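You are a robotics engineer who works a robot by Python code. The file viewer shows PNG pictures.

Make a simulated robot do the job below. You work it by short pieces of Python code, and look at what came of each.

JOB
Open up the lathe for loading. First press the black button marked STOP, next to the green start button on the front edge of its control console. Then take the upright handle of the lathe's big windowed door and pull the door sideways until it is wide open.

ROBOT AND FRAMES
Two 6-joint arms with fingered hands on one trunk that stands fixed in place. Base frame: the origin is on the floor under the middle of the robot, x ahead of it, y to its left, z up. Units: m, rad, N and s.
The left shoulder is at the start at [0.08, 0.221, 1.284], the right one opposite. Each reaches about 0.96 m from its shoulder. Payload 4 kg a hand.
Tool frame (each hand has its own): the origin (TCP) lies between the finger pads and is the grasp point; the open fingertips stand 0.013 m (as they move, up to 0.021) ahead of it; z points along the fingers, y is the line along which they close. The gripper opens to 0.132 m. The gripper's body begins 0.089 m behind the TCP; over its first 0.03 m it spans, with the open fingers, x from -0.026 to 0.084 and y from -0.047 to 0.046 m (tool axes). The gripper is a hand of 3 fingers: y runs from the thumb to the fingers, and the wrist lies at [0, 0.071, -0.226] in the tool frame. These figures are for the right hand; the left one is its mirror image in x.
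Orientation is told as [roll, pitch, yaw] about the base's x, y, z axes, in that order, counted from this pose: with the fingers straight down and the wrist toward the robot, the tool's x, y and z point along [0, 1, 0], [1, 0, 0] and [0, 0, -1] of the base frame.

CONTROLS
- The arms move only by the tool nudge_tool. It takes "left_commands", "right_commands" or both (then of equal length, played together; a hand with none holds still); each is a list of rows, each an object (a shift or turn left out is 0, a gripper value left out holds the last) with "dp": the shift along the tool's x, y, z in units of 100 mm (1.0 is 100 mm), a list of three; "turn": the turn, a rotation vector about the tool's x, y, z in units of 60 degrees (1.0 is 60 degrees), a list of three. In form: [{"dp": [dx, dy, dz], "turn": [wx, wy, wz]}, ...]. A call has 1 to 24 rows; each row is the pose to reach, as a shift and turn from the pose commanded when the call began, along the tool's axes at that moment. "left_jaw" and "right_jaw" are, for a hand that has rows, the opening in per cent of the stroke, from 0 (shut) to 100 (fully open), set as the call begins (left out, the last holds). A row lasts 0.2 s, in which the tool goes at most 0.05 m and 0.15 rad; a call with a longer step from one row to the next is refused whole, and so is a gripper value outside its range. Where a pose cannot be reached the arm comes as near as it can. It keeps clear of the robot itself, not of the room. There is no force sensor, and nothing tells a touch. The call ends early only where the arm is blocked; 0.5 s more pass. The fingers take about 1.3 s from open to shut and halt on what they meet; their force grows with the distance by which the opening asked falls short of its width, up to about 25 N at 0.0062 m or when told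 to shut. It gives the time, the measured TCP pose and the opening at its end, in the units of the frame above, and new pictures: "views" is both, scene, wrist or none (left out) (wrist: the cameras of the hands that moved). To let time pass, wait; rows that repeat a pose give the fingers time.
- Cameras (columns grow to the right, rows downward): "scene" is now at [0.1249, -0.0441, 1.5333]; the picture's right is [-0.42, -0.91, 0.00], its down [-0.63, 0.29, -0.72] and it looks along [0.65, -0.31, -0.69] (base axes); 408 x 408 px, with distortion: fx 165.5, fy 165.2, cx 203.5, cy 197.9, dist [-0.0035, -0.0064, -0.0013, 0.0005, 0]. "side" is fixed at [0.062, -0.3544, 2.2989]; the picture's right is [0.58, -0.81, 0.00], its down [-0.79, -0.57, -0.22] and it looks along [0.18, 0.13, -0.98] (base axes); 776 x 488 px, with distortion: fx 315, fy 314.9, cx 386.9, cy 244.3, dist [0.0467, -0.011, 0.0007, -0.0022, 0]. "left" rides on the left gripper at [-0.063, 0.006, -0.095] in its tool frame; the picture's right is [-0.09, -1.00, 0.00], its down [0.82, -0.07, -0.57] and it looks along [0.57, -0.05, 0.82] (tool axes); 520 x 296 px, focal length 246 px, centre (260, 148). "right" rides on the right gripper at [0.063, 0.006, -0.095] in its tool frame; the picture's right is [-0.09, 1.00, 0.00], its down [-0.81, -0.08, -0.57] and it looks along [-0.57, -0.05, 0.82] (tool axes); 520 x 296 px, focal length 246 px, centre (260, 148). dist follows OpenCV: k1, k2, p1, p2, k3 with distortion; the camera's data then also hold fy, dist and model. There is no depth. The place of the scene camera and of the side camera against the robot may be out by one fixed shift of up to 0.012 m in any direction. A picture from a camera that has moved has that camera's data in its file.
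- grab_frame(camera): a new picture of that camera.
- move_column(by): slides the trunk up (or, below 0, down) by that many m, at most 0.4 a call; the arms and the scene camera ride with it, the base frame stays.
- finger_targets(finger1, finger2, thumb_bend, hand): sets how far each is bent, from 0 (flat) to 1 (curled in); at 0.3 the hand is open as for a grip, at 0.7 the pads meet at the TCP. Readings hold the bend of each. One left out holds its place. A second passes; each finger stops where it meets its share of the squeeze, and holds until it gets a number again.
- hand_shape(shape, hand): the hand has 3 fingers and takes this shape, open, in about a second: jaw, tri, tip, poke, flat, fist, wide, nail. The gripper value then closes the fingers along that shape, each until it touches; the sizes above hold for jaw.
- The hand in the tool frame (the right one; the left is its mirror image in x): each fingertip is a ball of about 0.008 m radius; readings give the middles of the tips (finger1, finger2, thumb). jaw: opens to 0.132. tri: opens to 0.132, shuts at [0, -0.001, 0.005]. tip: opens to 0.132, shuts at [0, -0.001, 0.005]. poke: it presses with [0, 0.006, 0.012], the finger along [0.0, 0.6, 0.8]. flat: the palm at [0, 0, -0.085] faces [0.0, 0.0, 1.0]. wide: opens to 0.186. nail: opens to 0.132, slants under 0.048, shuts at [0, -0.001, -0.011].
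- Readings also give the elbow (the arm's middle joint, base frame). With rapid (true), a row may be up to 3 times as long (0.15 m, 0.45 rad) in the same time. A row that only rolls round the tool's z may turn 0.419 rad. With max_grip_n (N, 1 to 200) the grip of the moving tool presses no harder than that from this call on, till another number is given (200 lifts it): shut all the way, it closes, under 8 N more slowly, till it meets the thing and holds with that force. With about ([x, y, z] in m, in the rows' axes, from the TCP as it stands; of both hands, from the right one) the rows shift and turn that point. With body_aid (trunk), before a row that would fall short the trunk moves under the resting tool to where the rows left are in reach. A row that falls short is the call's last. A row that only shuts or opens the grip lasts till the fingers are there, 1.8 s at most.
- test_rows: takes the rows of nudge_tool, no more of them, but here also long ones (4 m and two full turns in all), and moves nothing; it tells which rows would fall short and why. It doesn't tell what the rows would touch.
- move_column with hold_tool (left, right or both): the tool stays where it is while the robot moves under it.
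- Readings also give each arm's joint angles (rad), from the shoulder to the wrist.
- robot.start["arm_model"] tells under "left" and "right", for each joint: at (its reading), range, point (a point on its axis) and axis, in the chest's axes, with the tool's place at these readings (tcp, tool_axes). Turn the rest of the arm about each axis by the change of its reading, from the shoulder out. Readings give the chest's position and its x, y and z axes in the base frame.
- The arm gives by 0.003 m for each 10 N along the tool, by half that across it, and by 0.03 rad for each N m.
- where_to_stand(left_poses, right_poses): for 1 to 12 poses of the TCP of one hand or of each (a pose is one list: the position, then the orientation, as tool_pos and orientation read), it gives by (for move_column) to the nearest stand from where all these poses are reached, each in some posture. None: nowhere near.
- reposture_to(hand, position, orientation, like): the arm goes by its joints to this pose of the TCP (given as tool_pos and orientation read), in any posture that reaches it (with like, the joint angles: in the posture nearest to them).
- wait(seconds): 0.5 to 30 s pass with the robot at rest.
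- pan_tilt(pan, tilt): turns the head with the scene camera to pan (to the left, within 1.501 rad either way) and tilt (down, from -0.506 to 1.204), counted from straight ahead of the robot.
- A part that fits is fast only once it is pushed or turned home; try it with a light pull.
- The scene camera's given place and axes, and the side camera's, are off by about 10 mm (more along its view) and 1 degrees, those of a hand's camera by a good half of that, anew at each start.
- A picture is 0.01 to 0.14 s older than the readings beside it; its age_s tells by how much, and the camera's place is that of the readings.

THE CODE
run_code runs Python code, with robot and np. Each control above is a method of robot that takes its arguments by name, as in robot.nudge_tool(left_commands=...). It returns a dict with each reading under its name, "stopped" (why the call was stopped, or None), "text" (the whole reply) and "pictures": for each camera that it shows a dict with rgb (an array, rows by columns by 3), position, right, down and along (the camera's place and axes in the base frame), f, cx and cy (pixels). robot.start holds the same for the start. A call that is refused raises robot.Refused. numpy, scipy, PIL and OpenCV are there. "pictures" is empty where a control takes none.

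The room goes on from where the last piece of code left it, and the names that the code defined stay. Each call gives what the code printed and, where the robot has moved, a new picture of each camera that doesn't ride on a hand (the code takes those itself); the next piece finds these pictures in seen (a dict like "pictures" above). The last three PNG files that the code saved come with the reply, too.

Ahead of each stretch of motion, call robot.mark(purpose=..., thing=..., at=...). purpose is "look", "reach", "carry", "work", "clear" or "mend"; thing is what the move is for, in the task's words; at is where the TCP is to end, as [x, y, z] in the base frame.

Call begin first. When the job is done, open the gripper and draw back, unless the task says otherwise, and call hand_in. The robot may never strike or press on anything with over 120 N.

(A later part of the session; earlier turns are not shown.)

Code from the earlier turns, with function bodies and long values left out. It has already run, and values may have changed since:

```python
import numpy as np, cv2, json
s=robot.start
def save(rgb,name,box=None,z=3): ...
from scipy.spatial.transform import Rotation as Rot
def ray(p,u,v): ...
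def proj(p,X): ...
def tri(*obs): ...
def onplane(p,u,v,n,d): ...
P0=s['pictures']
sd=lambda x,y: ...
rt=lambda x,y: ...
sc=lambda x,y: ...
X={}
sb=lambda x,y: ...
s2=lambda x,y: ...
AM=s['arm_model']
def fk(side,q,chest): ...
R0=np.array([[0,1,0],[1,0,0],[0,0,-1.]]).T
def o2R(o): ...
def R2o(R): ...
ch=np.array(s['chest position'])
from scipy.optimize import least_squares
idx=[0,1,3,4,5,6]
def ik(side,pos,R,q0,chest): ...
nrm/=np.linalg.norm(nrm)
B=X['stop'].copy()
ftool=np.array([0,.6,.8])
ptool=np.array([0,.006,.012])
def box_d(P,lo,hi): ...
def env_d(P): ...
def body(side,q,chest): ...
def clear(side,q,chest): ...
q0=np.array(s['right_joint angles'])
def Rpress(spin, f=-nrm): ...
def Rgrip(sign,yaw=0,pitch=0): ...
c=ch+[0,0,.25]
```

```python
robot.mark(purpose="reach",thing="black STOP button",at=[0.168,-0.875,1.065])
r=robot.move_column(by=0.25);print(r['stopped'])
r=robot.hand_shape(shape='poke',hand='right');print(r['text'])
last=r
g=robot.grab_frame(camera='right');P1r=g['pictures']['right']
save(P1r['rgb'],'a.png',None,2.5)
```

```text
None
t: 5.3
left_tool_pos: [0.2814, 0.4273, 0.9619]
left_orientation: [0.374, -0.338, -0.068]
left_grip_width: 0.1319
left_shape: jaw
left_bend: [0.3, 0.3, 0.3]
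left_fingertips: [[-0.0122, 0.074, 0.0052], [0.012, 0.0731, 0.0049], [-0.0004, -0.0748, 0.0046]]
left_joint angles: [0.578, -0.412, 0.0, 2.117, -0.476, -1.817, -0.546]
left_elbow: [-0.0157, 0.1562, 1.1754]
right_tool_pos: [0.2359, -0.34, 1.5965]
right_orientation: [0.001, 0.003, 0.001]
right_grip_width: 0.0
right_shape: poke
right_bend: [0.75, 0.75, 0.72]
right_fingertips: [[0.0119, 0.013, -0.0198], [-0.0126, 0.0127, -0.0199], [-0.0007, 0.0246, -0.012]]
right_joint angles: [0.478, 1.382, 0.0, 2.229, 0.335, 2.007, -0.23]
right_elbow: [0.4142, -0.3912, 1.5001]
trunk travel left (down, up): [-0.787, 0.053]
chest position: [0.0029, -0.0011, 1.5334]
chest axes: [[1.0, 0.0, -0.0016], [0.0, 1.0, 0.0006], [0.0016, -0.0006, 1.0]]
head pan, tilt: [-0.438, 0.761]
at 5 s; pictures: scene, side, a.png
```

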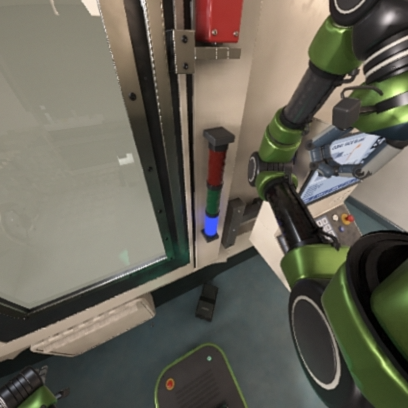

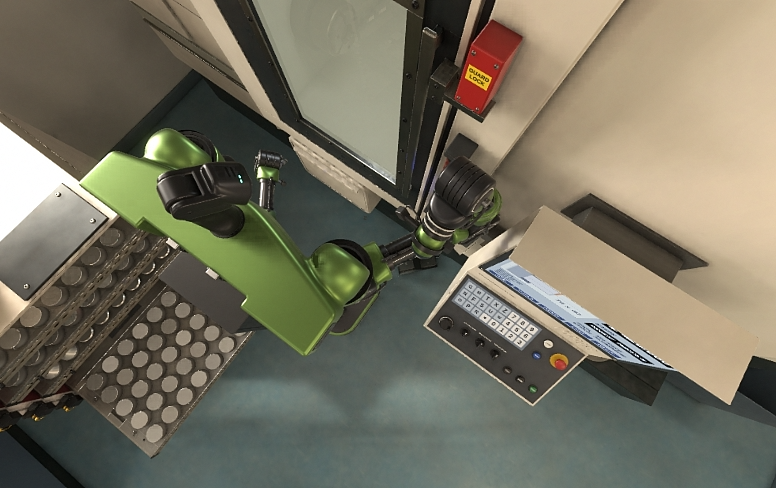

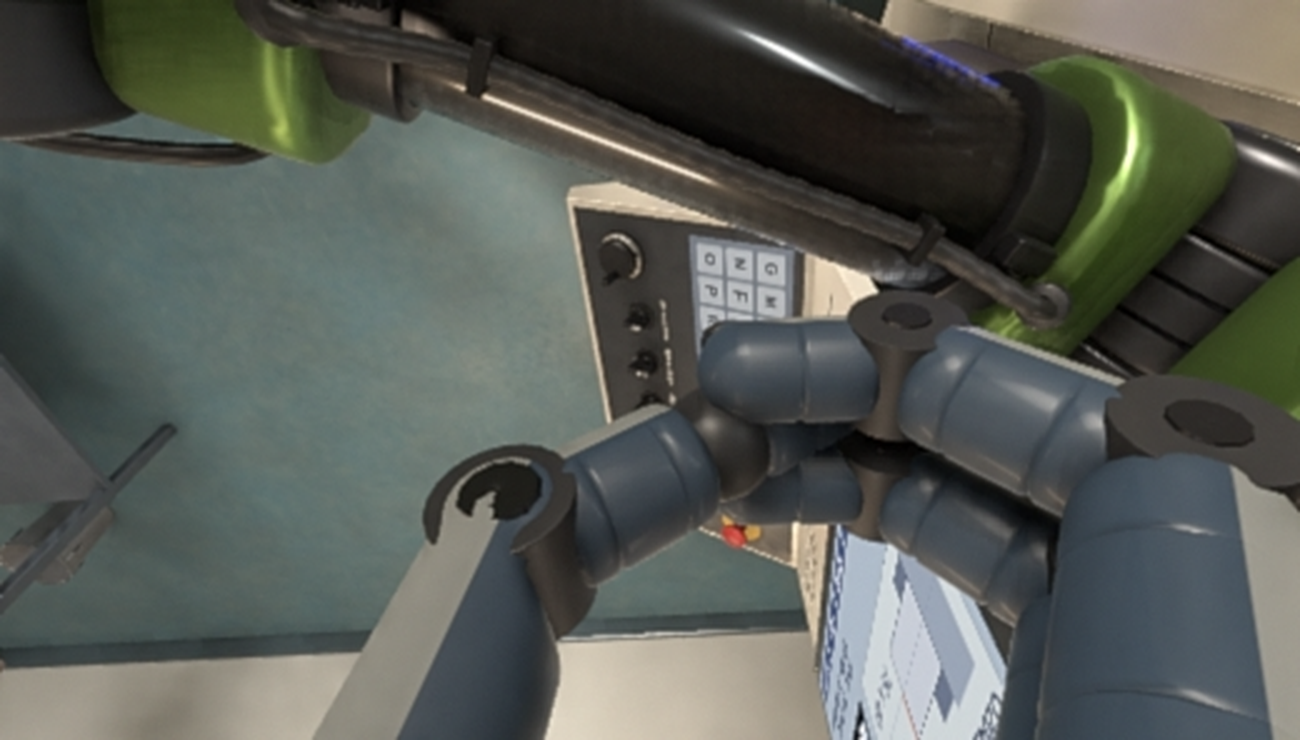

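```python
g=robot.grab_frame(camera='right');print(g['text']);P1r=g['pictures']['right']
P1=dict(seen)
save(P1r['rgb'],'a.png',(150,80,520,296),3.5)
save(P1['scene']['rgb'],'b.png',(280,80,408,230),6)
save(P1['scene']['rgb'],'c.png',(0,0,280,408),3)
t=np.array(last['right_tool_pos']);R=o2R(last['right_orientation'])
for p in last['right_fingertips']+[[0,.006,.012],[0,0,0]]:
    print(p,(proj(P1r,t+R@np.array(p))[0]-[150,80])*3.5)
```

```text
taken
[0.0119, 0.013, -0.0198] [495.4039 227.0737]
[-0.0126, 0.0127, -0.0199] [497.0594 390.5073]
[-0.0007, 0.0246, -0.012] [586.3079 268.3559]
[0, 0.006, 0.012] [427.0242 173.8629]
[0, 0, 0] [385.7185 223.3668]
at 5 s; pictures: a.png, b.png, c.png
```

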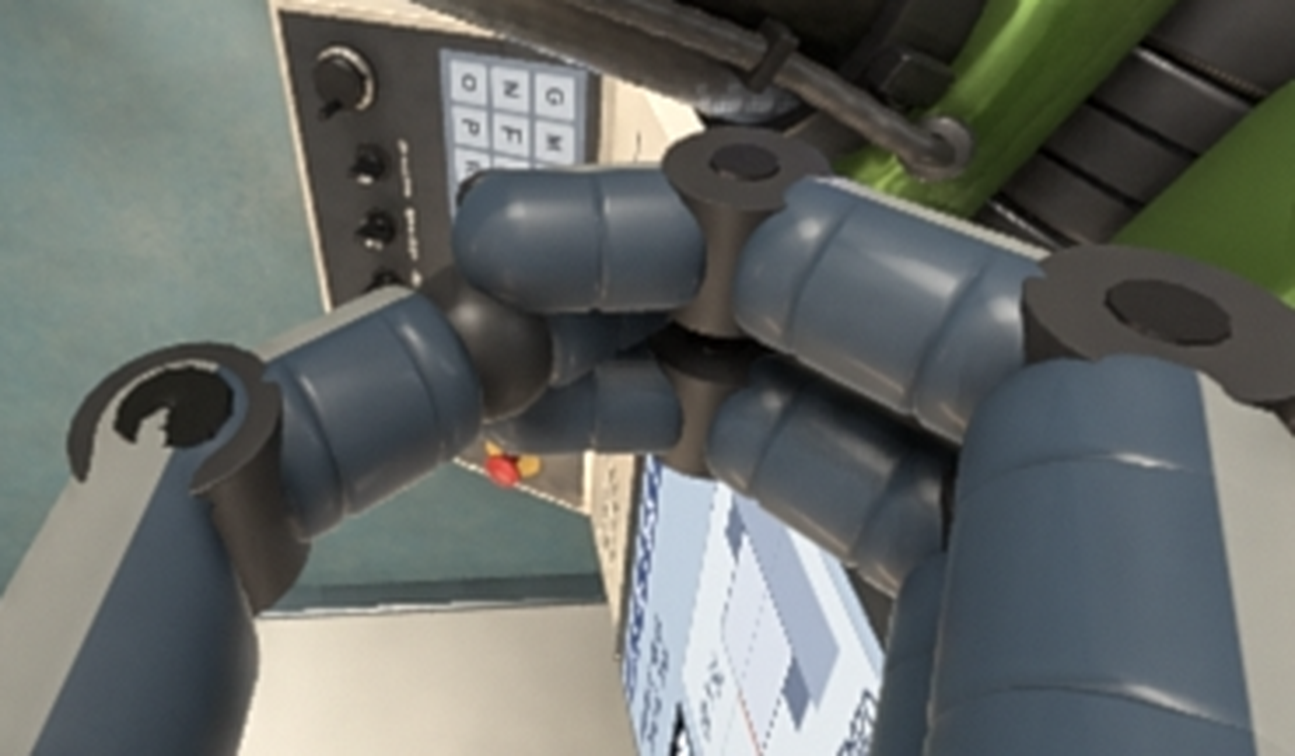

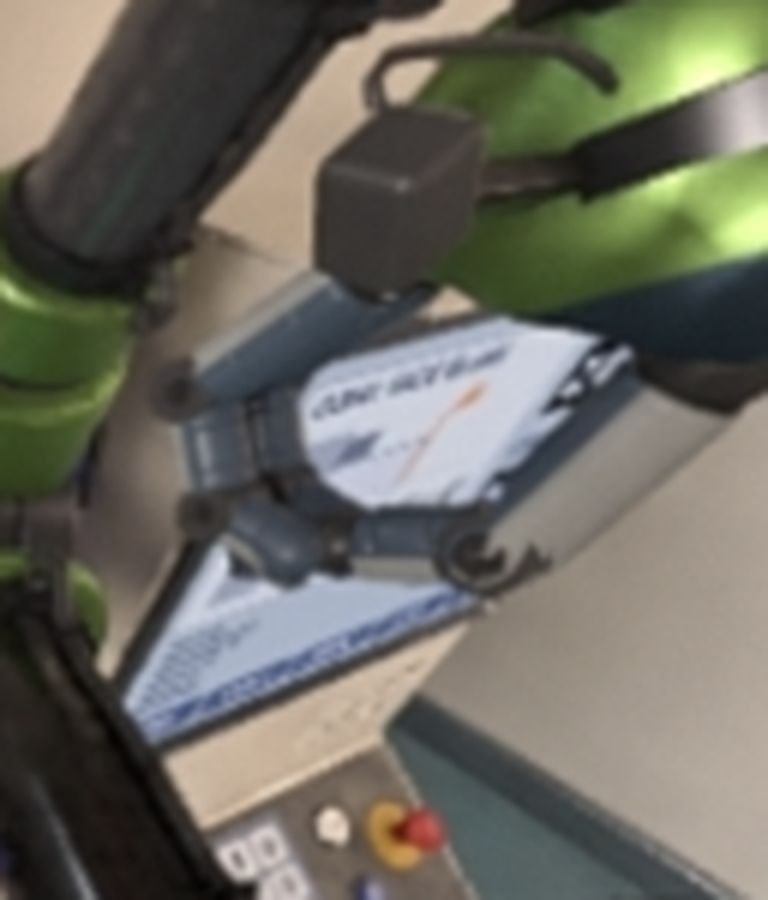

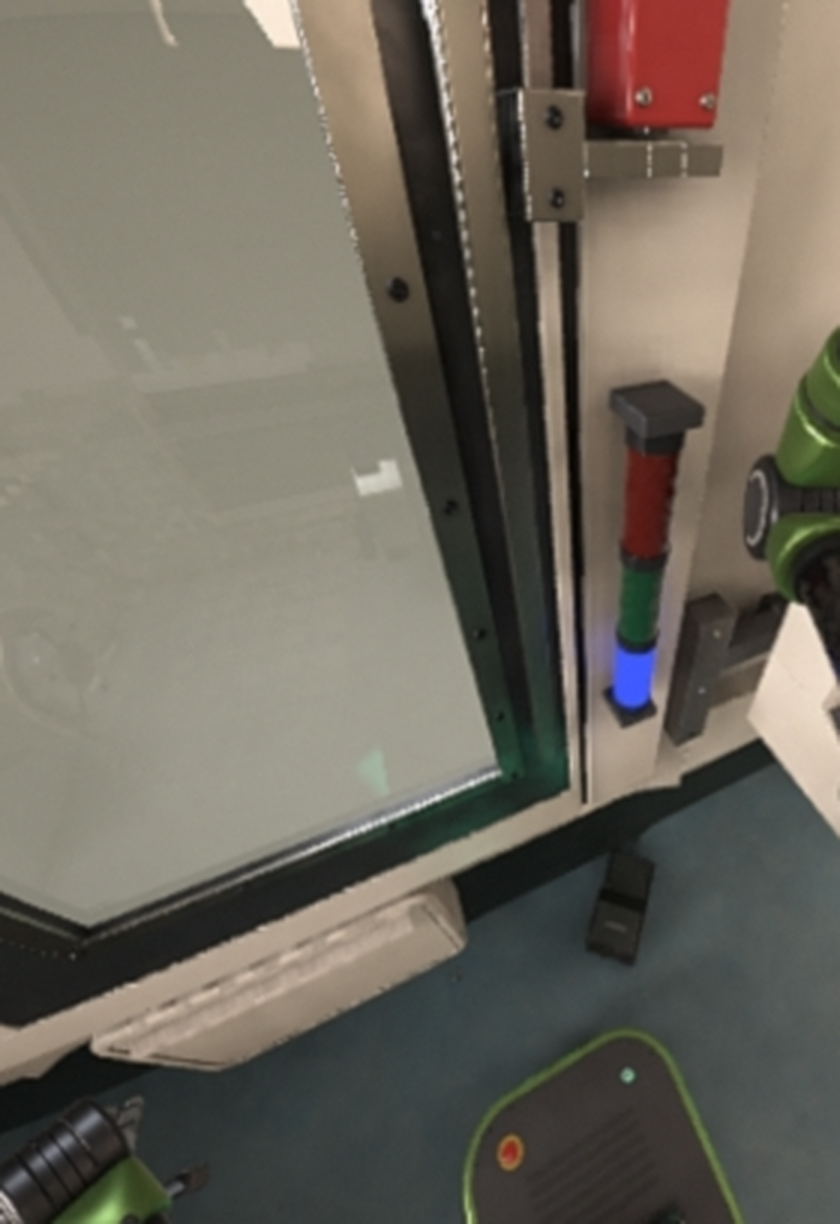

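```python
from scipy.optimize import minimize
def Rp(spin,a):
    ft=np.array([0,np.sin(a),np.cos(a)]);f=-nrm
    Ra=Rot.align_vectors([f],[R0@ft])[0].as_matrix()@R0
    return Rot.from_rotvec(f*spin).as_matrix()@Ra
c=np.array(last['chest position'])
q0=np.array(last['right_joint angles'])
for spin in(-60,-75,-90,-105):
    R=Rp(np.radians(spin),np.radians(10))
    for h in(0.11,0):
        q,e=ik('right',B+nrm*h-R@[0,-.007,.012],R,[1.39,.32,0,1.5,2.5,.9,1.2],c);print(spin,h,q.round(2),round(e,4),clear('right',q,c))
```

```text
-60 0.11 [1.5  0.55 0.   1.56 2.86 1.38 0.85] 0.0804 (0.08, 'upper', 1)
-60 0 [1.43 0.48 0.   1.39 2.86 1.14 0.97] 0.0596 (-0.004, 'hand', 1)
-75 0.11 [1.47 0.47 0.   1.63 2.86 1.23 0.73] 0.118 (0.063, 'upper', 1)
-75 0 [1.41 0.4  0.   1.45 2.86 0.96 0.85] 0.0929 (-0.018, 'hand', 1)
-90 0.11 [1.44 0.4  0.   1.68 2.86 1.06 0.63] 0.1585 (0.049, 'upper', 1)
-90 0 [1.38 0.33 0.   1.48 2.86 0.77 0.74] 0.1297 (-0.034, 'hand', 1)
-105 0.11 [1.4  0.32 0.   1.72 2.86 0.88 0.54] 0.2009 (0.037, 'elbow', 1)
-105 0 [1.36 0.27 0.   1.49 2.86 0.57 0.64] 0.169 (-0.054, 'hand', 1)
at 5 s; pictures: none, as the robot has not moved
```

```python
for a in(10,20):
  for spin in(-10,-20,-30,-40,-50):
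    R=Rp(np.radians(spin),np.radians(a))
    for h in(0.11,0):
        q,e=ik('right',B+nrm*h-R@[0,-.007,.012],R,[1.39,.32,0,1.5,2.5,.9,1.2],c);print(a,spin,h,q.round(2),round(e,4),clear('right',q,c))
```

```text
10 -10 0.11 [1.56 0.83 0.   1.13 2.84 1.82 1.35] 0.0 (0.122, 'hand', 1)
10 -10 0 [1.47 0.79 0.   0.94 2.84 1.62 1.51] 0.0 (0.012, 'hand', 1)
10 -20 0.11 [1.56 0.77 0.   1.25 2.86 1.73 1.23] 0.0049 (0.122, 'hand', 1)
10 -20 0 [1.47 0.71 0.   1.07 2.86 1.54 1.38] 0.0 (0.012, 'hand', 1)
10 -30 0.11 [1.55 0.71 0.   1.34 2.86 1.65 1.12] 0.0191 (0.119, 'upper', 1)
10 -30 0 [1.47 0.65 0.   1.18 2.86 1.45 1.26] 0.0089 (0.011, 'hand', 1)
10 -40 0.11 [1.54 0.65 0.   1.43 2.86 1.56 1.02] 0.0368 (0.105, 'upper', 1)
10 -40 0 [1.46 0.58 0.   1.26 2.86 1.35 1.15] 0.0228 (0.008, 'hand', 1)
10 -50 0.11 [1.52 0.6  0.   1.5  2.86 1.47 0.93] 0.0575 (0.092, 'upper', 1)
10 -50 0 [1.45 0.53 0.   1.33 2.86 1.25 1.06] 0.0399 (0.003, 'hand', 1)
20 -10 0.11 [1.49 0.82 0.   1.16 2.65 1.81 1.36] 0.0 (0.111, 'wrist', 0)
20 -10 0 [1.4  0.79 0.   0.94 2.66 1.64 1.56] 0.0 (0.006, 'hand', 1)
20 -20 0.11 [1.5  0.73 0.   1.3  2.69 1.72 1.25] 0.0 (0.116, 'hand', 1)
20 -20 0 [1.4  0.69 0.   1.11 2.67 1.55 1.44] 0.0 (0.006, 'hand', 1)
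20 -30 0.11 [1.51 0.66 0.   1.42 2.75 1.61 1.14] 0.0 (0.103, 'upper', 1)
20 -30 0 [1.41 0.6  0.   1.24 2.7  1.44 1.32] 0.0 (0.006, 'hand', 1)
20 -40 0.11 [1.54 0.59 0.   1.51 2.83 1.5  1.03] 0.0 (0.092, 'upper', 1)
20 -40 0 [1.43 0.53 0.   1.34 2.76 1.31 1.2 ] 0.0 (0.006, 'hand', 1)
20 -50 0.11 [1.53 0.53 0.   1.59 2.86 1.39 0.93] 0.0164 (0.08, 'upper', 1)
20 -50 0 [1.45 0.46 0.   1.42 2.84 1.17 1.06] 0.0 (0.006, 'hand', 1)
at 5 s; pictures: none, as the robot has not moved
```

```python
Rpr=Rp(np.radians(-30),np.radians(20));tipT=np.array([0,-.007,.012])
qpre,e=ik('right',B+nrm*.11-Rpr@tipT,Rpr,[1.5,.66,0,1.42,2.7,1.6,1.14],c)
def bez(qa,qb,x,n):
    c1=qa+(qb-qa)/3;c2=qa+2*(qb-qa)/3;c1=c1.copy();c2=c2.copy();c1[idx]+=x[:6];c2[idx]+=x[6:]
    u=np.linspace(0,1,n)[:,None]
    return (1-u)**3*qa+3*u*(1-u)**2*c1+3*u*u*(1-u)*c2+u**3*qb
rgR=np.array(AM['right']['range'])
def cost(x):
    Q=bez(q0,qpre,x,16);T=[];Rs=[];pen=0
    for k,q in enumerate(Q):
        L=body('right',q,c);P=np.array([l[0] for l in L]);r=np.array([l[1] for l in L])
        D=(env_d(P)-r[:,None]).min(0);pen+=np.sum(np.maximum(min(.07,.031+.012*k)-D,0)**2)
        _,t,R=fk('right',q,c);T.append(t);Rs.append(R)
        m=min(.1,.03*k)
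        pen+=.05*np.sum((np.maximum(q-rgR[:,1]+m,0)+np.maximum(rgR[:,0]+m-q,0))[idx]**2)
        # hand away from own shoulder and trunk
        pen+=max(0,.22-np.hypot(t[0]-.05,t[1]+.22))**2
    dT=np.linalg.norm(np.diff(T,axis=0),axis=1)
    dR=np.array([Rot.from_matrix(a.T@b).magnitude() for a,b in zip(Rs[:-1],Rs[1:])])
    return 15*np.sum(dT**2+(dR/3)**2)+0.02*15*np.sum(np.diff(Q,axis=0)**2)+300*pen
res=minimize(cost,np.zeros(12),method='L-BFGS-B',options={'maxiter':40})
print(res.fun,res.x)
Q=bez(q0,qpre,res.x,17)
for q in Q:
    p,t,R=fk('right',q,c);print(q[idx].round(2),t.round(3),R2o(R).round(2),p[3].round(2),clear('right',q,c))
```

```text
5.114100903431 [ 2.0508 -0.7077  0.9537  1.2117 -0.0987 -0.9453 -0.2055 -0.4741  0.2801
 -0.1425  0.3738  0.5315]
[ 0.48  1.38  2.23  0.34  2.01 -0.23] [ 0.235 -0.339  1.598] [-0.  0. -0.] [ 0.41 -0.39  1.5 ] (0.031, 'upper', 0)
[ 0.88  1.22  2.34  0.68  1.97 -0.29] [ 0.139 -0.425  1.558] [-0.03  0.17 -0.05] [ 0.31 -0.5   1.44] (-0.06, 'upper', 0)
[ 1.19  1.07  2.41  0.98  1.94 -0.31] [ 0.042 -0.464  1.531] [-0.02  0.33 -0.08] [ 0.21 -0.54  1.39] (0.029, 'upper', 0)
[ 1.42  0.94  2.46  1.23  1.93 -0.28] [-0.036 -0.478  1.511] [ 0.01  0.44 -0.08] [ 0.13 -0.54  1.34] (0.108, 'elbow', 0)
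[ 1.57  0.84  2.47  1.43  1.92 -0.21] [-0.09  -0.489  1.491] [ 0.04  0.5  -0.05] [ 0.08 -0.53  1.31] (0.153, 'upper', 1)
[ 1.67  0.75  2.45  1.6   1.92 -0.11] [-0.123 -0.507  1.469] [ 0.05  0.53 -0.01] [ 0.05 -0.5   1.28] (0.146, 'upper', 1)
[1.71 0.68 2.42 1.74 1.91 0.01] [-0.138 -0.533  1.444] [0.04 0.52 0.04] [ 0.04 -0.48  1.26] (0.134, 'upper', 1)
[1.72 0.62 2.36 1.85 1.91 0.15] [-0.137 -0.569  1.416] [0.02 0.49 0.09] [ 0.05 -0.47  1.25] (0.122, 'upper', 1)
[1.69 0.58 2.29 1.94 1.91 0.3 ] [-0.121 -0.61   1.385] [-0.02  0.44  0.13] [ 0.05 -0.46  1.24] (0.109, 'upper', 1)
[1.64 0.55 2.2  2.03 1.91 0.46] [-0.092 -0.654  1.354] [-0.06  0.39  0.18] [ 0.07 -0.45  1.23] (0.097, 'upper', 1)
[1.58 0.54 2.1  2.1  1.9  0.61] [-0.053 -0.696  1.321] [-0.09  0.33  0.22] [ 0.08 -0.45  1.23] (0.086, 'upper', 1)
[1.51 0.53 1.99 2.18 1.88 0.76] [-0.008 -0.734  1.289] [-0.12  0.27  0.27] [ 0.09 -0.44  1.23] (0.078, 'upper', 1)
[1.46 0.54 1.87 2.26 1.86 0.89] [ 0.038 -0.766  1.258] [-0.15  0.2   0.32] [ 0.11 -0.45  1.23] (0.072, 'upper', 1)
[1.42 0.56 1.76 2.35 1.82 1.  ] [ 0.079 -0.794  1.229] [-0.17  0.13  0.37] [ 0.12 -0.45  1.24] (0.071, 'upper', 1)
[1.41 0.59 1.64 2.46 1.77 1.08] [ 0.109 -0.819  1.203] [-0.19  0.05  0.41] [ 0.12 -0.46  1.24] (0.074, 'wrist', 0)
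[1.44 0.62 1.53 2.59 1.7  1.13] [ 0.123 -0.844  1.182] [-0.22 -0.05  0.46] [ 0.11 -0.47  1.25] (0.084, 'upper', 1)
[1.51 0.66 1.42 2.75 1.61 1.14] [ 0.112 -0.869  1.169] [-0.28 -0.16  0.5 ] [ 0.1  -0.48  1.26] (0.103, 'upper', 1)
at 5 s; pictures: none, as the robot has not moved
```

```python
from scipy.interpolate import BSpline
def fkv(side,Q,chest):
    m=AM[side];N=len(Q);R=np.tile(np.eye(3),(N,1,1));t=np.zeros((N,3));pts=[]
    for i in range(7):
        p=np.array(m['point'][i]);a=np.array(m['axis'][i])
        pts.append(R@p+t)
        if np.linalg.norm(a)<.5: continue
        Ri=Rot.from_rotvec(np.outer(Q[:,i]-m['at'][i],a/np.linalg.norm(a))).as_matrix()
        t=t+np.einsum('nij,nj->ni',R,p-Ri@p);R=R@Ri
    return np.stack(pts,1)+chest,R@np.array(m['tcp'])+t+chest,R@np.array(m['tool_axes']).T
def bodyv(side,Q,chest):
    p,t,R=fkv(side,Q,chest);P=[];r=[]
    sg=1 if side=='right' else -1
    for a,b,rr in((p[:,2],p[:,3],.06),(p[:,3],p[:,4],.06),(p[:,4],p[:,5],.05),(p[:,5],p[:,6],.06),(p[:,6],t+R@np.array([0,0,-.1]),.055),(t+R@np.array([0,0,-.07]),t+R@np.array([0,0,-.03]),.045)):
        for u in np.linspace(0,1,5):P.append(a+(b-a)*u);r.append(rr)
    P.append(t+R@np.array([sg*.063,.006,-.1]));r.append(.03)
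    return np.stack(P,1),np.array(r),p,t,R
def env_d(P):
    xf=0.355-np.clip((P[:,2]-1.31)/.33,0,1)*.05
    d=np.stack([np.maximum(xf-P[:,0],0),np.maximum(P[:,1]+.485,0),np.maximum(P[:,2]-1.66,0)],1)
    ins=np.minimum(np.minimum(P[:,0]-xf,-.485-P[:,1]),1.66-P[:,2])
    d1=np.where(ins>0,-ins,np.linalg.norm(d,axis=1))
    dz=(P-np.array([0.12,0,1.035]))@nrm-0.04
    d2=np.maximum(box_d(P,[0.11,-0.98,0.85],[0.47,-0.485,1.25]),dz)
    d3=0.51-P[:,0]
    d4=np.hypot(P[:,0]-0.485,P[:,1]+0.262)-0.04
    return np.stack([d1,d2,d3,d4],1)
def spl(C,n):
    k=3;m=len(C);kn=np.r_[[0]*k,np.linspace(0,1,m-k+1),[1]*k]
    return BSpline(kn,C,k)(np.linspace(0,1,n))
def full(x):
    C=np.zeros((len(x)//6,7));C[:,idx]=x.reshape(-1,6);return C
def segd(P,a,b):
    ab=(b-a)[:,None];u=np.clip(((P-a[:,None])*ab).sum(-1)/(ab*ab).sum(-1),0,1)
    return np.linalg.norm(P-a[:,None]-u[...,None]*ab,axis=-1)
def ev(x,n=60):
    Q=spl(np.vstack([q0,full(x),qpre]),n);P,r,p,t,R=bodyv('right',Q,c)
    D=(env_d(P.reshape(-1,3)).reshape(n,len(r),-1)-r[None,:,None]).min(1)
    H=P[:,20:];sd_=(segd(H,p[:,1],p[:,3])-r[20:]-.06).min(1)
    sh=(segd(H,p[:,1],p[:,0])-r[20:]-.09).min(1)
    return Q,D,np.minimum(sd_,sh),t,R
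def cost(x):
    Q,D,S,t,R=ev(x);n=len(Q);u=np.linspace(0,1,n)
    pen=np.sum(np.maximum(np.minimum(.06,.04+.2*u)[:,None]-D,0)**2)+np.sum(np.maximum(.04-S,0)**2)
    m=np.minimum(.08,.5*u)[:,None]
    pen+=.1*np.sum((np.maximum(Q-rgR[:,1]+m,0)+np.maximum(rgR[:,0]+m-Q,0))[:,idx]**2)
    dT=np.diff(t,axis=0);dR=Rot.from_matrix(np.swapaxes(R[:-1],1,2)@R[1:]).magnitude()
    return n*(np.sum(dT**2)+np.sum((dR/3)**2)+.02*np.sum(np.diff(Q,axis=0)**2))+100*pen
x0=np.array([[.45,1.1,2.4,.6,1.95,-.2],[.5,.7,2.5,1.2,1.9,-.1],[1.1,.6,2.5,1.7,1.9,.2],[1.5,.55,2.2,2.1,1.9,.6],[1.5,.6,1.7,2.5,1.8,1.0]]).ravel()
res=minimize(cost,x0,method='L-BFGS-B',options={'maxiter':200,'maxfun':20000});print(res.fun)
Q,D,S,t,R=ev(res.x,121)
for k in range(0,121,6):print(Q[k,idx].round(2),t[k].round(3),R2o(R[k]).round(2),D[k].round(3),S[k].round(3))
print(D.min(0),S.min())
```

```text
3.9431631344472313
[ 0.48  1.38  2.23  0.34  2.01 -0.23] [ 0.235 -0.339  1.598] [-0.  0. -0.] [0.031 0.207 0.036 0.05 ] 0.01
[ 0.49  1.15  2.29  0.55  1.96 -0.05] [ 0.22  -0.391  1.552] [-0.12  0.22  0.04] [0.034 0.133 0.05  0.054] 0.029
[0.46 0.97 2.36 0.66 1.9  0.09] [ 0.209 -0.414  1.516] [-0.21  0.38  0.07] [0.048 0.094 0.059 0.048] 0.045
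[0.44 0.82 2.43 0.72 1.85 0.18] [ 0.196 -0.422  1.49 ] [-0.27  0.48  0.08] [0.058 0.088 0.074 0.046] 0.045
[0.44 0.72 2.48 0.76 1.82 0.24] [ 0.18  -0.429  1.474] [-0.31  0.55  0.08] [0.061 0.089 0.092 0.055] 0.036
[0.5  0.66 2.53 0.85 1.8  0.26] [ 0.161 -0.447  1.464] [-0.34  0.57  0.09] [0.055 0.079 0.112 0.078] 0.035
[0.64 0.65 2.55 1.01 1.81 0.26] [ 0.137 -0.481  1.46 ] [-0.35  0.56  0.1 ] [0.036 0.049 0.138 0.118] 0.046
[0.84 0.67 2.55 1.23 1.84 0.24] [ 0.104 -0.524  1.462] [-0.36  0.53  0.12] [0.018 0.018 0.175 0.175] 0.068
[1.06 0.71 2.54 1.48 1.87 0.23] [ 0.063 -0.567  1.469] [-0.37  0.51  0.15] [0.037 0.049 0.224 0.233] 0.095
[1.27 0.74 2.5  1.71 1.91 0.24] [ 0.02  -0.603  1.477] [-0.37  0.5   0.18] [0.082 0.083 0.277 0.274] 0.121
[1.42 0.76 2.45 1.91 1.93 0.28] [-0.014 -0.633  1.477] [-0.36  0.48  0.22] [0.121 0.109 0.322 0.294] 0.142
[1.5  0.74 2.37 2.05 1.94 0.36] [-0.027 -0.663  1.463] [-0.35  0.45  0.25] [0.143 0.117 0.346 0.3  ] 0.158
[1.51 0.7  2.28 2.13 1.92 0.48] [-0.02  -0.694  1.434] [-0.33  0.4   0.28] [0.149 0.111 0.348 0.301] 0.169
[1.49 0.65 2.19 2.18 1.9  0.61] [ 0.002 -0.724  1.395] [-0.31  0.34  0.31] [0.142 0.097 0.337 0.3  ] 0.178
[1.45 0.61 2.08 2.23 1.87 0.74] [ 0.03  -0.751  1.351] [-0.29  0.29  0.34] [0.13  0.084 0.319 0.297] 0.184
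[1.43 0.58 1.98 2.29 1.84 0.86] [ 0.056 -0.772  1.309] [-0.27  0.23  0.37] [0.121 0.075 0.305 0.294] 0.188
[1.44 0.57 1.88 2.37 1.81 0.93] [ 0.071 -0.792  1.276] [-0.26  0.16  0.4 ] [0.124 0.076 0.305 0.295] 0.192
[1.46 0.59 1.78 2.48 1.78 0.99] [ 0.078 -0.812  1.251] [-0.26  0.08  0.42] [0.138 0.082 0.316 0.298] 0.197
[1.5  0.62 1.68 2.58 1.75 1.03] [ 0.083 -0.833  1.229] [-0.26 -0.01  0.45] [0.154 0.091 0.33  0.3  ] 0.204
[1.52 0.64 1.56 2.68 1.69 1.08] [ 0.091 -0.853  1.205] [-0.27 -0.09  0.47] [0.168 0.1   0.341 0.302] 0.213
[1.51 0.66 1.42 2.75 1.61 1.14] [ 0.112 -0.869  1.169] [-0.28 -0.16  0.5 ] [0.169 0.06  0.337 0.301] 0.226
[0.0176 0.0156 0.0358 0.0456] 0.01002391079205417
at 5 s; pictures: none, as the robot has not moved
```

```python
sc1=lambda x,y:(P1['scene'],280+x/6-.5,80+y/6-.5)
print('topBL',tri(s2(1085,411),sc1(205,228)))
print('topFL?',tri(s2(1020,515),sc1(300,375)))
for nm,p in {'FLtop':[.305,-.49,1.645],'BLtop':[.447,-.49,1.645],'FRtop':[.312,-.975,1.635],'bez':[.3546,-.498,1.314],'BL':[.35,-.495,1.18],'alt':[.355,-.518,1.52]}.items():
    print(nm,(proj(P1['scene'],p)[0]+.5-[280,80])*6,(proj(P1r,p)[0]+.5)*2.5,(proj(P0['right'],p)[0]+.5)*2.5,(proj(P0['scene'],p)[0]+.5)*2.5)
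for pit in np.arange(.5,1.1,.1):
    Qs=np.array([[a,pit,0,2.55,1.3,1.85,.25] for a in np.linspace(.4,1.5,40)])
    P,r,p,t,R=bodyv('right',Qs,c)
    D=(env_d(P.reshape(-1,3)).reshape(40,len(r),-1)-r[None,:,None]).min(0)
    print(round(pit,2),'elbow',np.hypot(*(p[0,3,:2]-p[0,1,:2])).round(3),p[0,3,2].round(3),'wrist',np.hypot(*(p[0,5,:2]-p[0,1,:2])).round(3),p[0,5,2].round(3),'box',D[:30,0].reshape(6,5).min(1).round(3),'panel',D[:30,1].reshape(6,5).min(1).round(3))
save(P1['side']['rgb'],'a.png',(390,130,600,340),5)
```

```text
topBL (array([ 0.4337, -0.4966,  1.642 ]), [0.0164, 0.0164])
topFL? (array([ 0.3394, -0.5007,  1.5959]), [0.0111, 0.0111])
FLtop [467.4968 306.2329] [971.4676 927.0301] [ -459.5477 -3490.1988] [1039.706   -29.1569]
BLtop [142.9903 190.9336] [1569.7244  916.9158] [-1908.4442 -2790.4769] [888.6409 -88.2159]
FRtop [963.3071 184.0783] [ 837.4427 1106.6139] [ 996.1653 2103.7745] [1135.9653  114.3418]
bez [ 51.7822 811.1403] [844.3297 307.0794] [1015.2268  640.7868] [803.7135 385.3496]
BL [-13.62   940.2674] [801.2088 229.2068] [889.8811 408.2085] [754.2389 482.1642]
alt [233.1674 518.234 ] [956.5528 574.0606] [1846.9461 2437.8945] [947.5328 135.7042]
0.5 elbow 0.214 1.223 wrist 0.282 1.561 box [0.107 0.057 0.022 0.012 0.028 0.041] panel [0.021 0.021 0.072 0.243 0.218 0.192]
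0.6 elbow 0.244 1.246 wrist 0.278 1.589 box [0.077 0.035 0.023 0.013 0.023 0.033] panel [0.016 0.016 0.085 0.268 0.238 0.209]
0.7 elbow 0.271 1.272 wrist 0.271 1.616 box [0.05  0.016 0.026 0.017 0.021 0.028] panel [0.016 0.016 0.102 0.292 0.259 0.227]
0.8 elbow 0.296 1.3 wrist 0.262 1.643 box [ 0.025 -0.001  0.009  0.025  0.021  0.023] panel [0.024 0.024 0.125 0.318 0.281 0.247]
0.9 elbow 0.318 1.331 wrist 0.249 1.668 box [ 0.001 -0.014 -0.004  0.037  0.023  0.02 ] panel [0.039 0.039 0.151 0.343 0.304 0.269]
1.0 elbow 0.336 1.364 wrist 0.235 1.693 box [-0.021 -0.025 -0.015  0.051  0.027  0.019] panel [0.061 0.061 0.181 0.367 0.328 0.292]
1.1 elbow 0.352 1.398 wrist 0.218 1.715 box [-0.041 -0.041 -0.022  0.068  0.035  0.02 ] panel [0.089 0.089 0.213 0.391 0.353 0.316]
at 5 s; pictures: a.png
```

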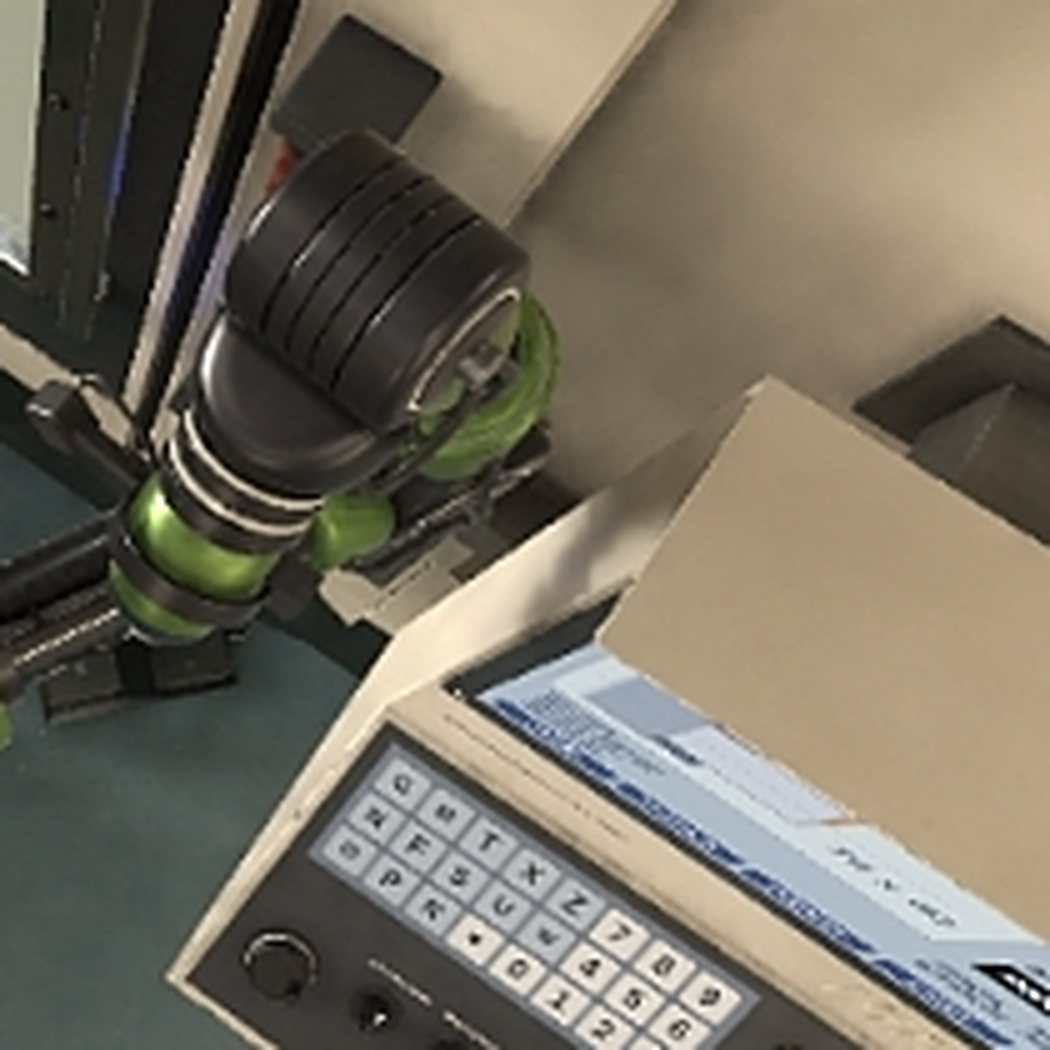

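```python
def poly_d(p2,V):
    V=np.array(V,float);d=np.full(len(p2),9.);ins=np.zeros(len(p2),bool)
    for a,b in zip(V,np.roll(V,-1,0)):
        ab=b-a;u=np.clip((p2-a)@ab/(ab@ab),0,1);d=np.minimum(d,np.linalg.norm(p2-a-u[:,None]*ab,axis=1))
        if ab[1]!=0: ins^=((a[1]>p2[:,1])!=(b[1]>p2[:,1]))&(p2[:,0]<a[0]+(p2[:,1]-a[1])*ab[0]/ab[1])
    return np.where(ins,-d,d)
def prism(P,V):
    d=poly_d(P[:,[0,2]],V);dy=P[:,1]+.488
    return np.where((d<0)&(dy<0),np.maximum(d,dy),np.hypot(np.maximum(d,0),np.maximum(dy,0)))
def env_d(P):
    d1=prism(P,[(.35,1.15),(.35,1.53),(.30,1.60),(.30,1.655),(.47,1.655),(.47,1.15)])
    d2=prism(P,[(.11,.95),(.10,1.07),(.35,1.2),(.47,1.2),(.47,.95)])
    return np.stack([d1,d2,0.51-P[:,0],np.hypot(P[:,0]-0.485,P[:,1]+0.262)-0.04],1)
def cost(x):
    Q,D,S,t,R=ev(x,80);n=len(Q);u=np.linspace(0,1,n)
    pen=np.sum(np.maximum(np.minimum(.055,.04+.2*u)[:,None]-D,0)**2)+np.sum(np.maximum(np.minimum(.035,.01+.2*u)-S,0)**2)
    m=np.minimum(.06,.5*u)[:,None]
    pen+=.3*np.sum((np.maximum(Q-rgR[:,1]+m,0)+np.maximum(rgR[:,0]+m-Q,0))[:,idx]**2)
    dT=np.diff(t,axis=0);dR=Rot.from_matrix(np.swapaxes(R[:-1],1,2)@R[1:]).magnitude()
    return n*(np.sum(dT**2)+np.sum((dR/3)**2)+.02*np.sum(np.diff(Q,axis=0)**2))+400*pen
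x0=np.array([[.45,1.1,2.3,.6,1.95,-.1],[.42,.6,2.45,.8,1.8,.2],[.6,.3,2.5,1.0,1.8,.3],[1.3,.35,2.45,1.7,1.9,.4],[1.5,.5,2.0,2.3,1.9,.8],[1.5,.6,1.6,2.6,1.75,1.05]]).ravel()
res=minimize(cost,x0,method='L-BFGS-B',options={'maxiter':200,'maxfun':15000});print(res.fun)
Q,D,S,t,R=ev(res.x,241)
for k in range(0,241,12):print(Q[k,idx].round(2),t[k].round(3),R2o(R[k]).round(2),D[k].round(3),S[k].round(3))
print(D.min(0),S.min())
```

```text
1.6137505080351437
[ 0.48  1.38  2.23  0.34  2.01 -0.23] [ 0.235 -0.339  1.598] [-0.  0. -0.] [0.034 0.256 0.036 0.05 ] 0.01
[ 0.47  1.1   2.35  0.55  1.98 -0.05] [ 0.222 -0.385  1.531] [-0.12  0.2   0.07] [0.046 0.166 0.053 0.049] 0.018
[0.47 0.91 2.42 0.69 1.96 0.07] [ 0.208 -0.41   1.49 ] [-0.19  0.33  0.11] [0.056 0.122 0.069 0.052] 0.034
[0.47 0.77 2.47 0.78 1.94 0.16] [ 0.198 -0.427  1.462] [-0.24  0.41  0.14] [0.056 0.105 0.088 0.059] 0.034
[0.47 0.64 2.5  0.86 1.94 0.27] [ 0.192 -0.441  1.438] [-0.28  0.48  0.16] [0.054 0.107 0.106 0.068] 0.035
[0.47 0.49 2.51 0.95 1.94 0.4 ] [ 0.19  -0.457  1.411] [-0.32  0.55  0.19] [0.055 0.121 0.104 0.067] 0.042
[0.48 0.34 2.51 1.05 1.95 0.56] [ 0.187 -0.473  1.378] [-0.36  0.61  0.22] [0.058 0.133 0.105 0.07 ] 0.054
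[0.5  0.2  2.5  1.17 1.95 0.72] [ 0.181 -0.489  1.343] [-0.38  0.65  0.26] [0.055 0.139 0.114 0.079] 0.07
[0.56 0.08 2.5  1.3  1.93 0.86] [ 0.17  -0.505  1.31 ] [-0.39  0.65  0.3 ] [0.055 0.146 0.13  0.097] 0.088
[ 0.64 -0.    2.51  1.45  1.9   0.96] [ 0.156 -0.523  1.283] [-0.38  0.63  0.34] [0.055 0.133 0.152 0.123] 0.107
[ 0.75 -0.05  2.51  1.61  1.86  1.03] [ 0.142 -0.542  1.262] [-0.38  0.58  0.37] [0.054 0.122 0.175 0.153] 0.127
[ 0.87 -0.05  2.49  1.77  1.82  1.07] [ 0.133 -0.565  1.246] [-0.38  0.51  0.39] [0.054 0.114 0.196 0.184] 0.146
[ 0.99 -0.02  2.45  1.91  1.78  1.09] [ 0.127 -0.592  1.233] [-0.38  0.44  0.4 ] [0.058 0.106 0.213 0.215] 0.165
[1.09 0.04 2.38 2.04 1.76 1.1 ] [ 0.126 -0.625  1.221] [-0.37  0.37  0.41] [0.066 0.098 0.226 0.246] 0.181
[1.17 0.13 2.27 2.15 1.75 1.09] [ 0.127 -0.662  1.212] [-0.35  0.3   0.42] [0.076 0.085 0.236 0.257] 0.194
[1.25 0.22 2.15 2.26 1.74 1.09] [ 0.127 -0.701  1.205] [-0.33  0.23  0.43] [0.087 0.069 0.247 0.27 ] 0.201
[1.31 0.32 2.02 2.36 1.73 1.09] [ 0.125 -0.739  1.198] [-0.31  0.16  0.45] [0.101 0.067 0.261 0.28 ] 0.204
[1.37 0.4  1.89 2.46 1.72 1.1 ] [ 0.122 -0.774  1.191] [-0.3   0.08  0.46] [0.118 0.07  0.278 0.288] 0.207
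[1.43 0.48 1.75 2.56 1.69 1.12] [ 0.119 -0.806  1.183] [-0.29  0.    0.47] [0.137 0.074 0.297 0.294] 0.212
[1.47 0.56 1.6  2.66 1.66 1.13] [ 0.115 -0.838  1.175] [-0.29 -0.08  0.48] [0.157 0.069 0.317 0.299] 0.218
[1.51 0.66 1.42 2.75 1.61 1.14] [ 0.112 -0.869  1.169] [-0.28 -0.16  0.5 ] [0.177 0.067 0.337 0.301] 0.226
[0.0341 0.0667 0.0358 0.0484] 0.009829778157869382
at 5 s; pictures: none, as the robot has not moved
```

```python
def rows_from(p0,Rc,poses):
    out=[]
    for p,R in poses:
        out.append({'dp':[float(v) for v in Rc.T@(np.array(p)-p0)/.1],'turn':[float(v) for v in Rot.from_matrix(Rc.T@R).as_rotvec()/np.radians(60)]})
    return out
def resample(Q,t,R,n,wq=.2):
    dT=np.linalg.norm(np.diff(t,axis=0),axis=1)/.05
    dR=Rot.from_matrix(np.swapaxes(R[:-1],1,2)@R[1:]).magnitude()/.15
    dq=np.abs(np.diff(Q,axis=0)).max(1)/wq
    L=np.r_[0,np.cumsum(np.maximum(np.maximum(dT,dR),dq))]
    w=np.ones(n);w[0]=.5;w[-1]=.45;w[-2]=.8
    tg=np.cumsum(w)/w.sum()*L[-1]
    print('load per row',L[-1]/w.sum())
    return [min(len(L)-1,int(np.searchsorted(L,v-1e-9))) for v in tg]
Q,D,S,t,R=ev(res.x,1200)
ks=resample(Q,t,R,24)
cmdR=[np.array(last['right_tool_pos']),o2R(last['right_orientation'])]
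poses=[(t[k],R[k]) for k in ks]
rows=rows_from(*cmdR,poses)
print(robot.test_rows(right_commands=rows)['text'])
```

```text
load per row 0.7141962894030719
every row is in reach
right fingertips at the last pose, as now bent (base frame): [[0.111, -0.849, 1.189], [0.121, -0.87, 1.196], [0.129, -0.855, 1.187]]
at 5 s; pictures: scene, side
```

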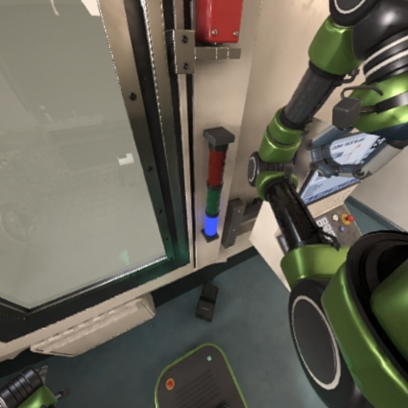

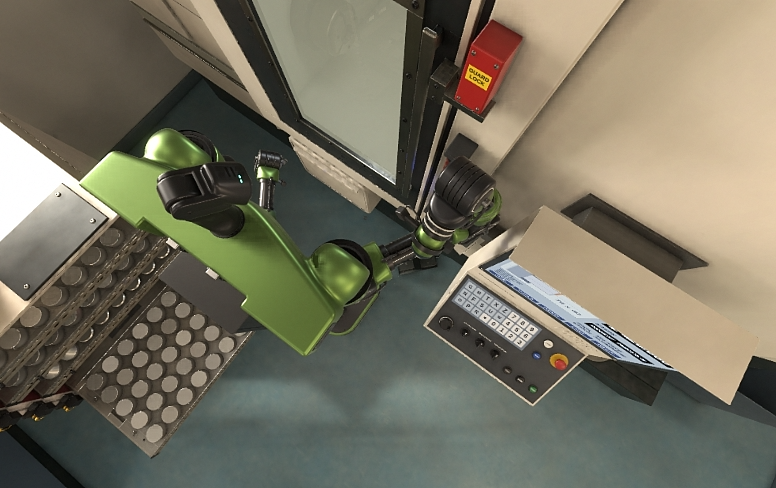

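```python
r=robot.nudge_tool(right_commands=rows,right_jaw=100,views='wrist');print(r['text']);last=r
cmdR=[poses[-1][0].copy(),poses[-1][1].copy()]
print(cmdR[0],R2o(cmdR[1]))
P2r=robot.grab_frame(camera='right')['pictures']['right']
save(P2r['rgb'],'a.png',None,2.5)
for k in('green','stop','blk2'):print(k,proj(P2r,X[k]))
```

```text
t: 10.7
left_tool_pos: [0.2823, 0.4273, 0.9612]
left_orientation: [0.374, -0.338, -0.068]
left_grip_width: 0.1319
left_shape: jaw
left_bend: [0.3, 0.3, 0.3]
left_fingertips: [[-0.0122, 0.074, 0.0052], [0.012, 0.0731, 0.0049], [-0.0004, -0.0748, 0.0046]]
left_joint angles: [0.578, -0.408, 0.0, 2.115, -0.476, -1.819, -0.548]
left_elbow: [-0.0142, 0.1583, 1.1737]
right_tool_pos: [0.1104, -0.8691, 1.1709]
right_orientation: [-0.284, -0.156, 0.497]
right_grip_width: 0.0
right_shape: poke
right_bend: [0.75, 0.75, 0.76]
right_fingertips: [[0.0123, 0.0138, -0.0218], [-0.0121, 0.0146, -0.0212], [0.0001, 0.0258, -0.0143]]
right_joint angles: [1.515, 0.656, 0.0, 1.435, 2.752, 1.62, 1.138]
right_elbow: [0.0918, -0.4818, 1.2607]
right joints allow a turn about the tool's z of: [0.698, -0.175]
trunk travel left (down, up): [-0.787, 0.053]
chest position: [0.0014, -0.0036, 1.534]
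chest axes: [[1.0, 0.0, -0.0005], [0.0, 1.0, 0.0015], [0.0005, -0.0015, 1.0]]
head pan, tilt: [-0.438, 0.761]
[ 0.1115 -0.8694  1.1693] [-0.2797 -0.1576  0.4958]
green [[271.4719 110.4397]]
stop [[297.9453  63.8903]]
blk2 [[332.4831  -0.5633]]
at 11 s; pictures: scene, side, a.png
```

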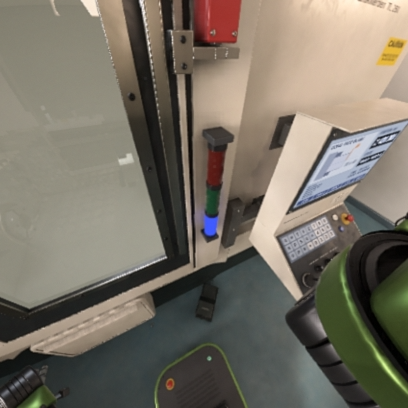

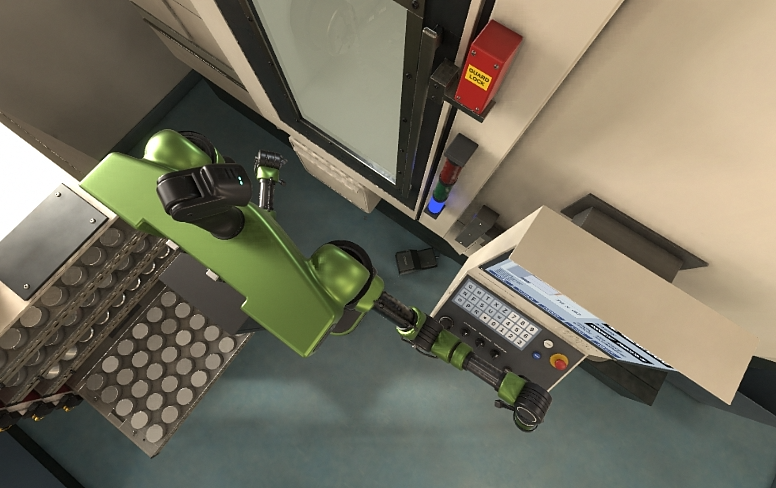

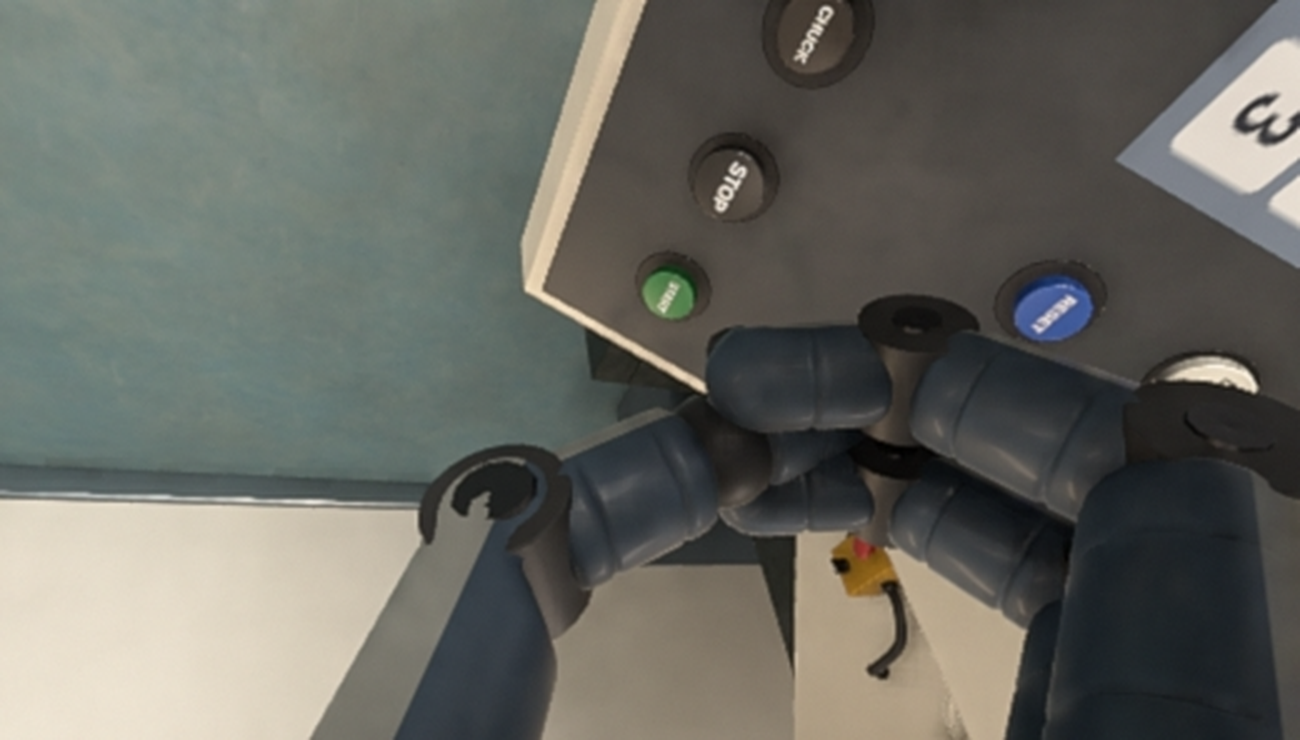

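```python
r=robot.finger_targets(thumb_bend=0.64,hand='right');last=r
for k in('right_bend','right_fingertips','right_tool_pos','right_orientation'):print(k,r[k])
P3r=robot.grab_frame(camera='right')['pictures']['right']
save(P3r['rgb'],'a.png',None,2.5)
```

```text
right_bend [0.76, 0.76, 0.88]
right_fingertips [[0.0115, 0.0117, -0.0247], [-0.012, 0.0123, -0.0244], [0.0, 0.0234, -0.017]]
right_tool_pos [0.1102, -0.8692, 1.1711]
right_orientation [-0.281, -0.156, 0.497]
at 12 s; pictures: scene, side, a.png
```

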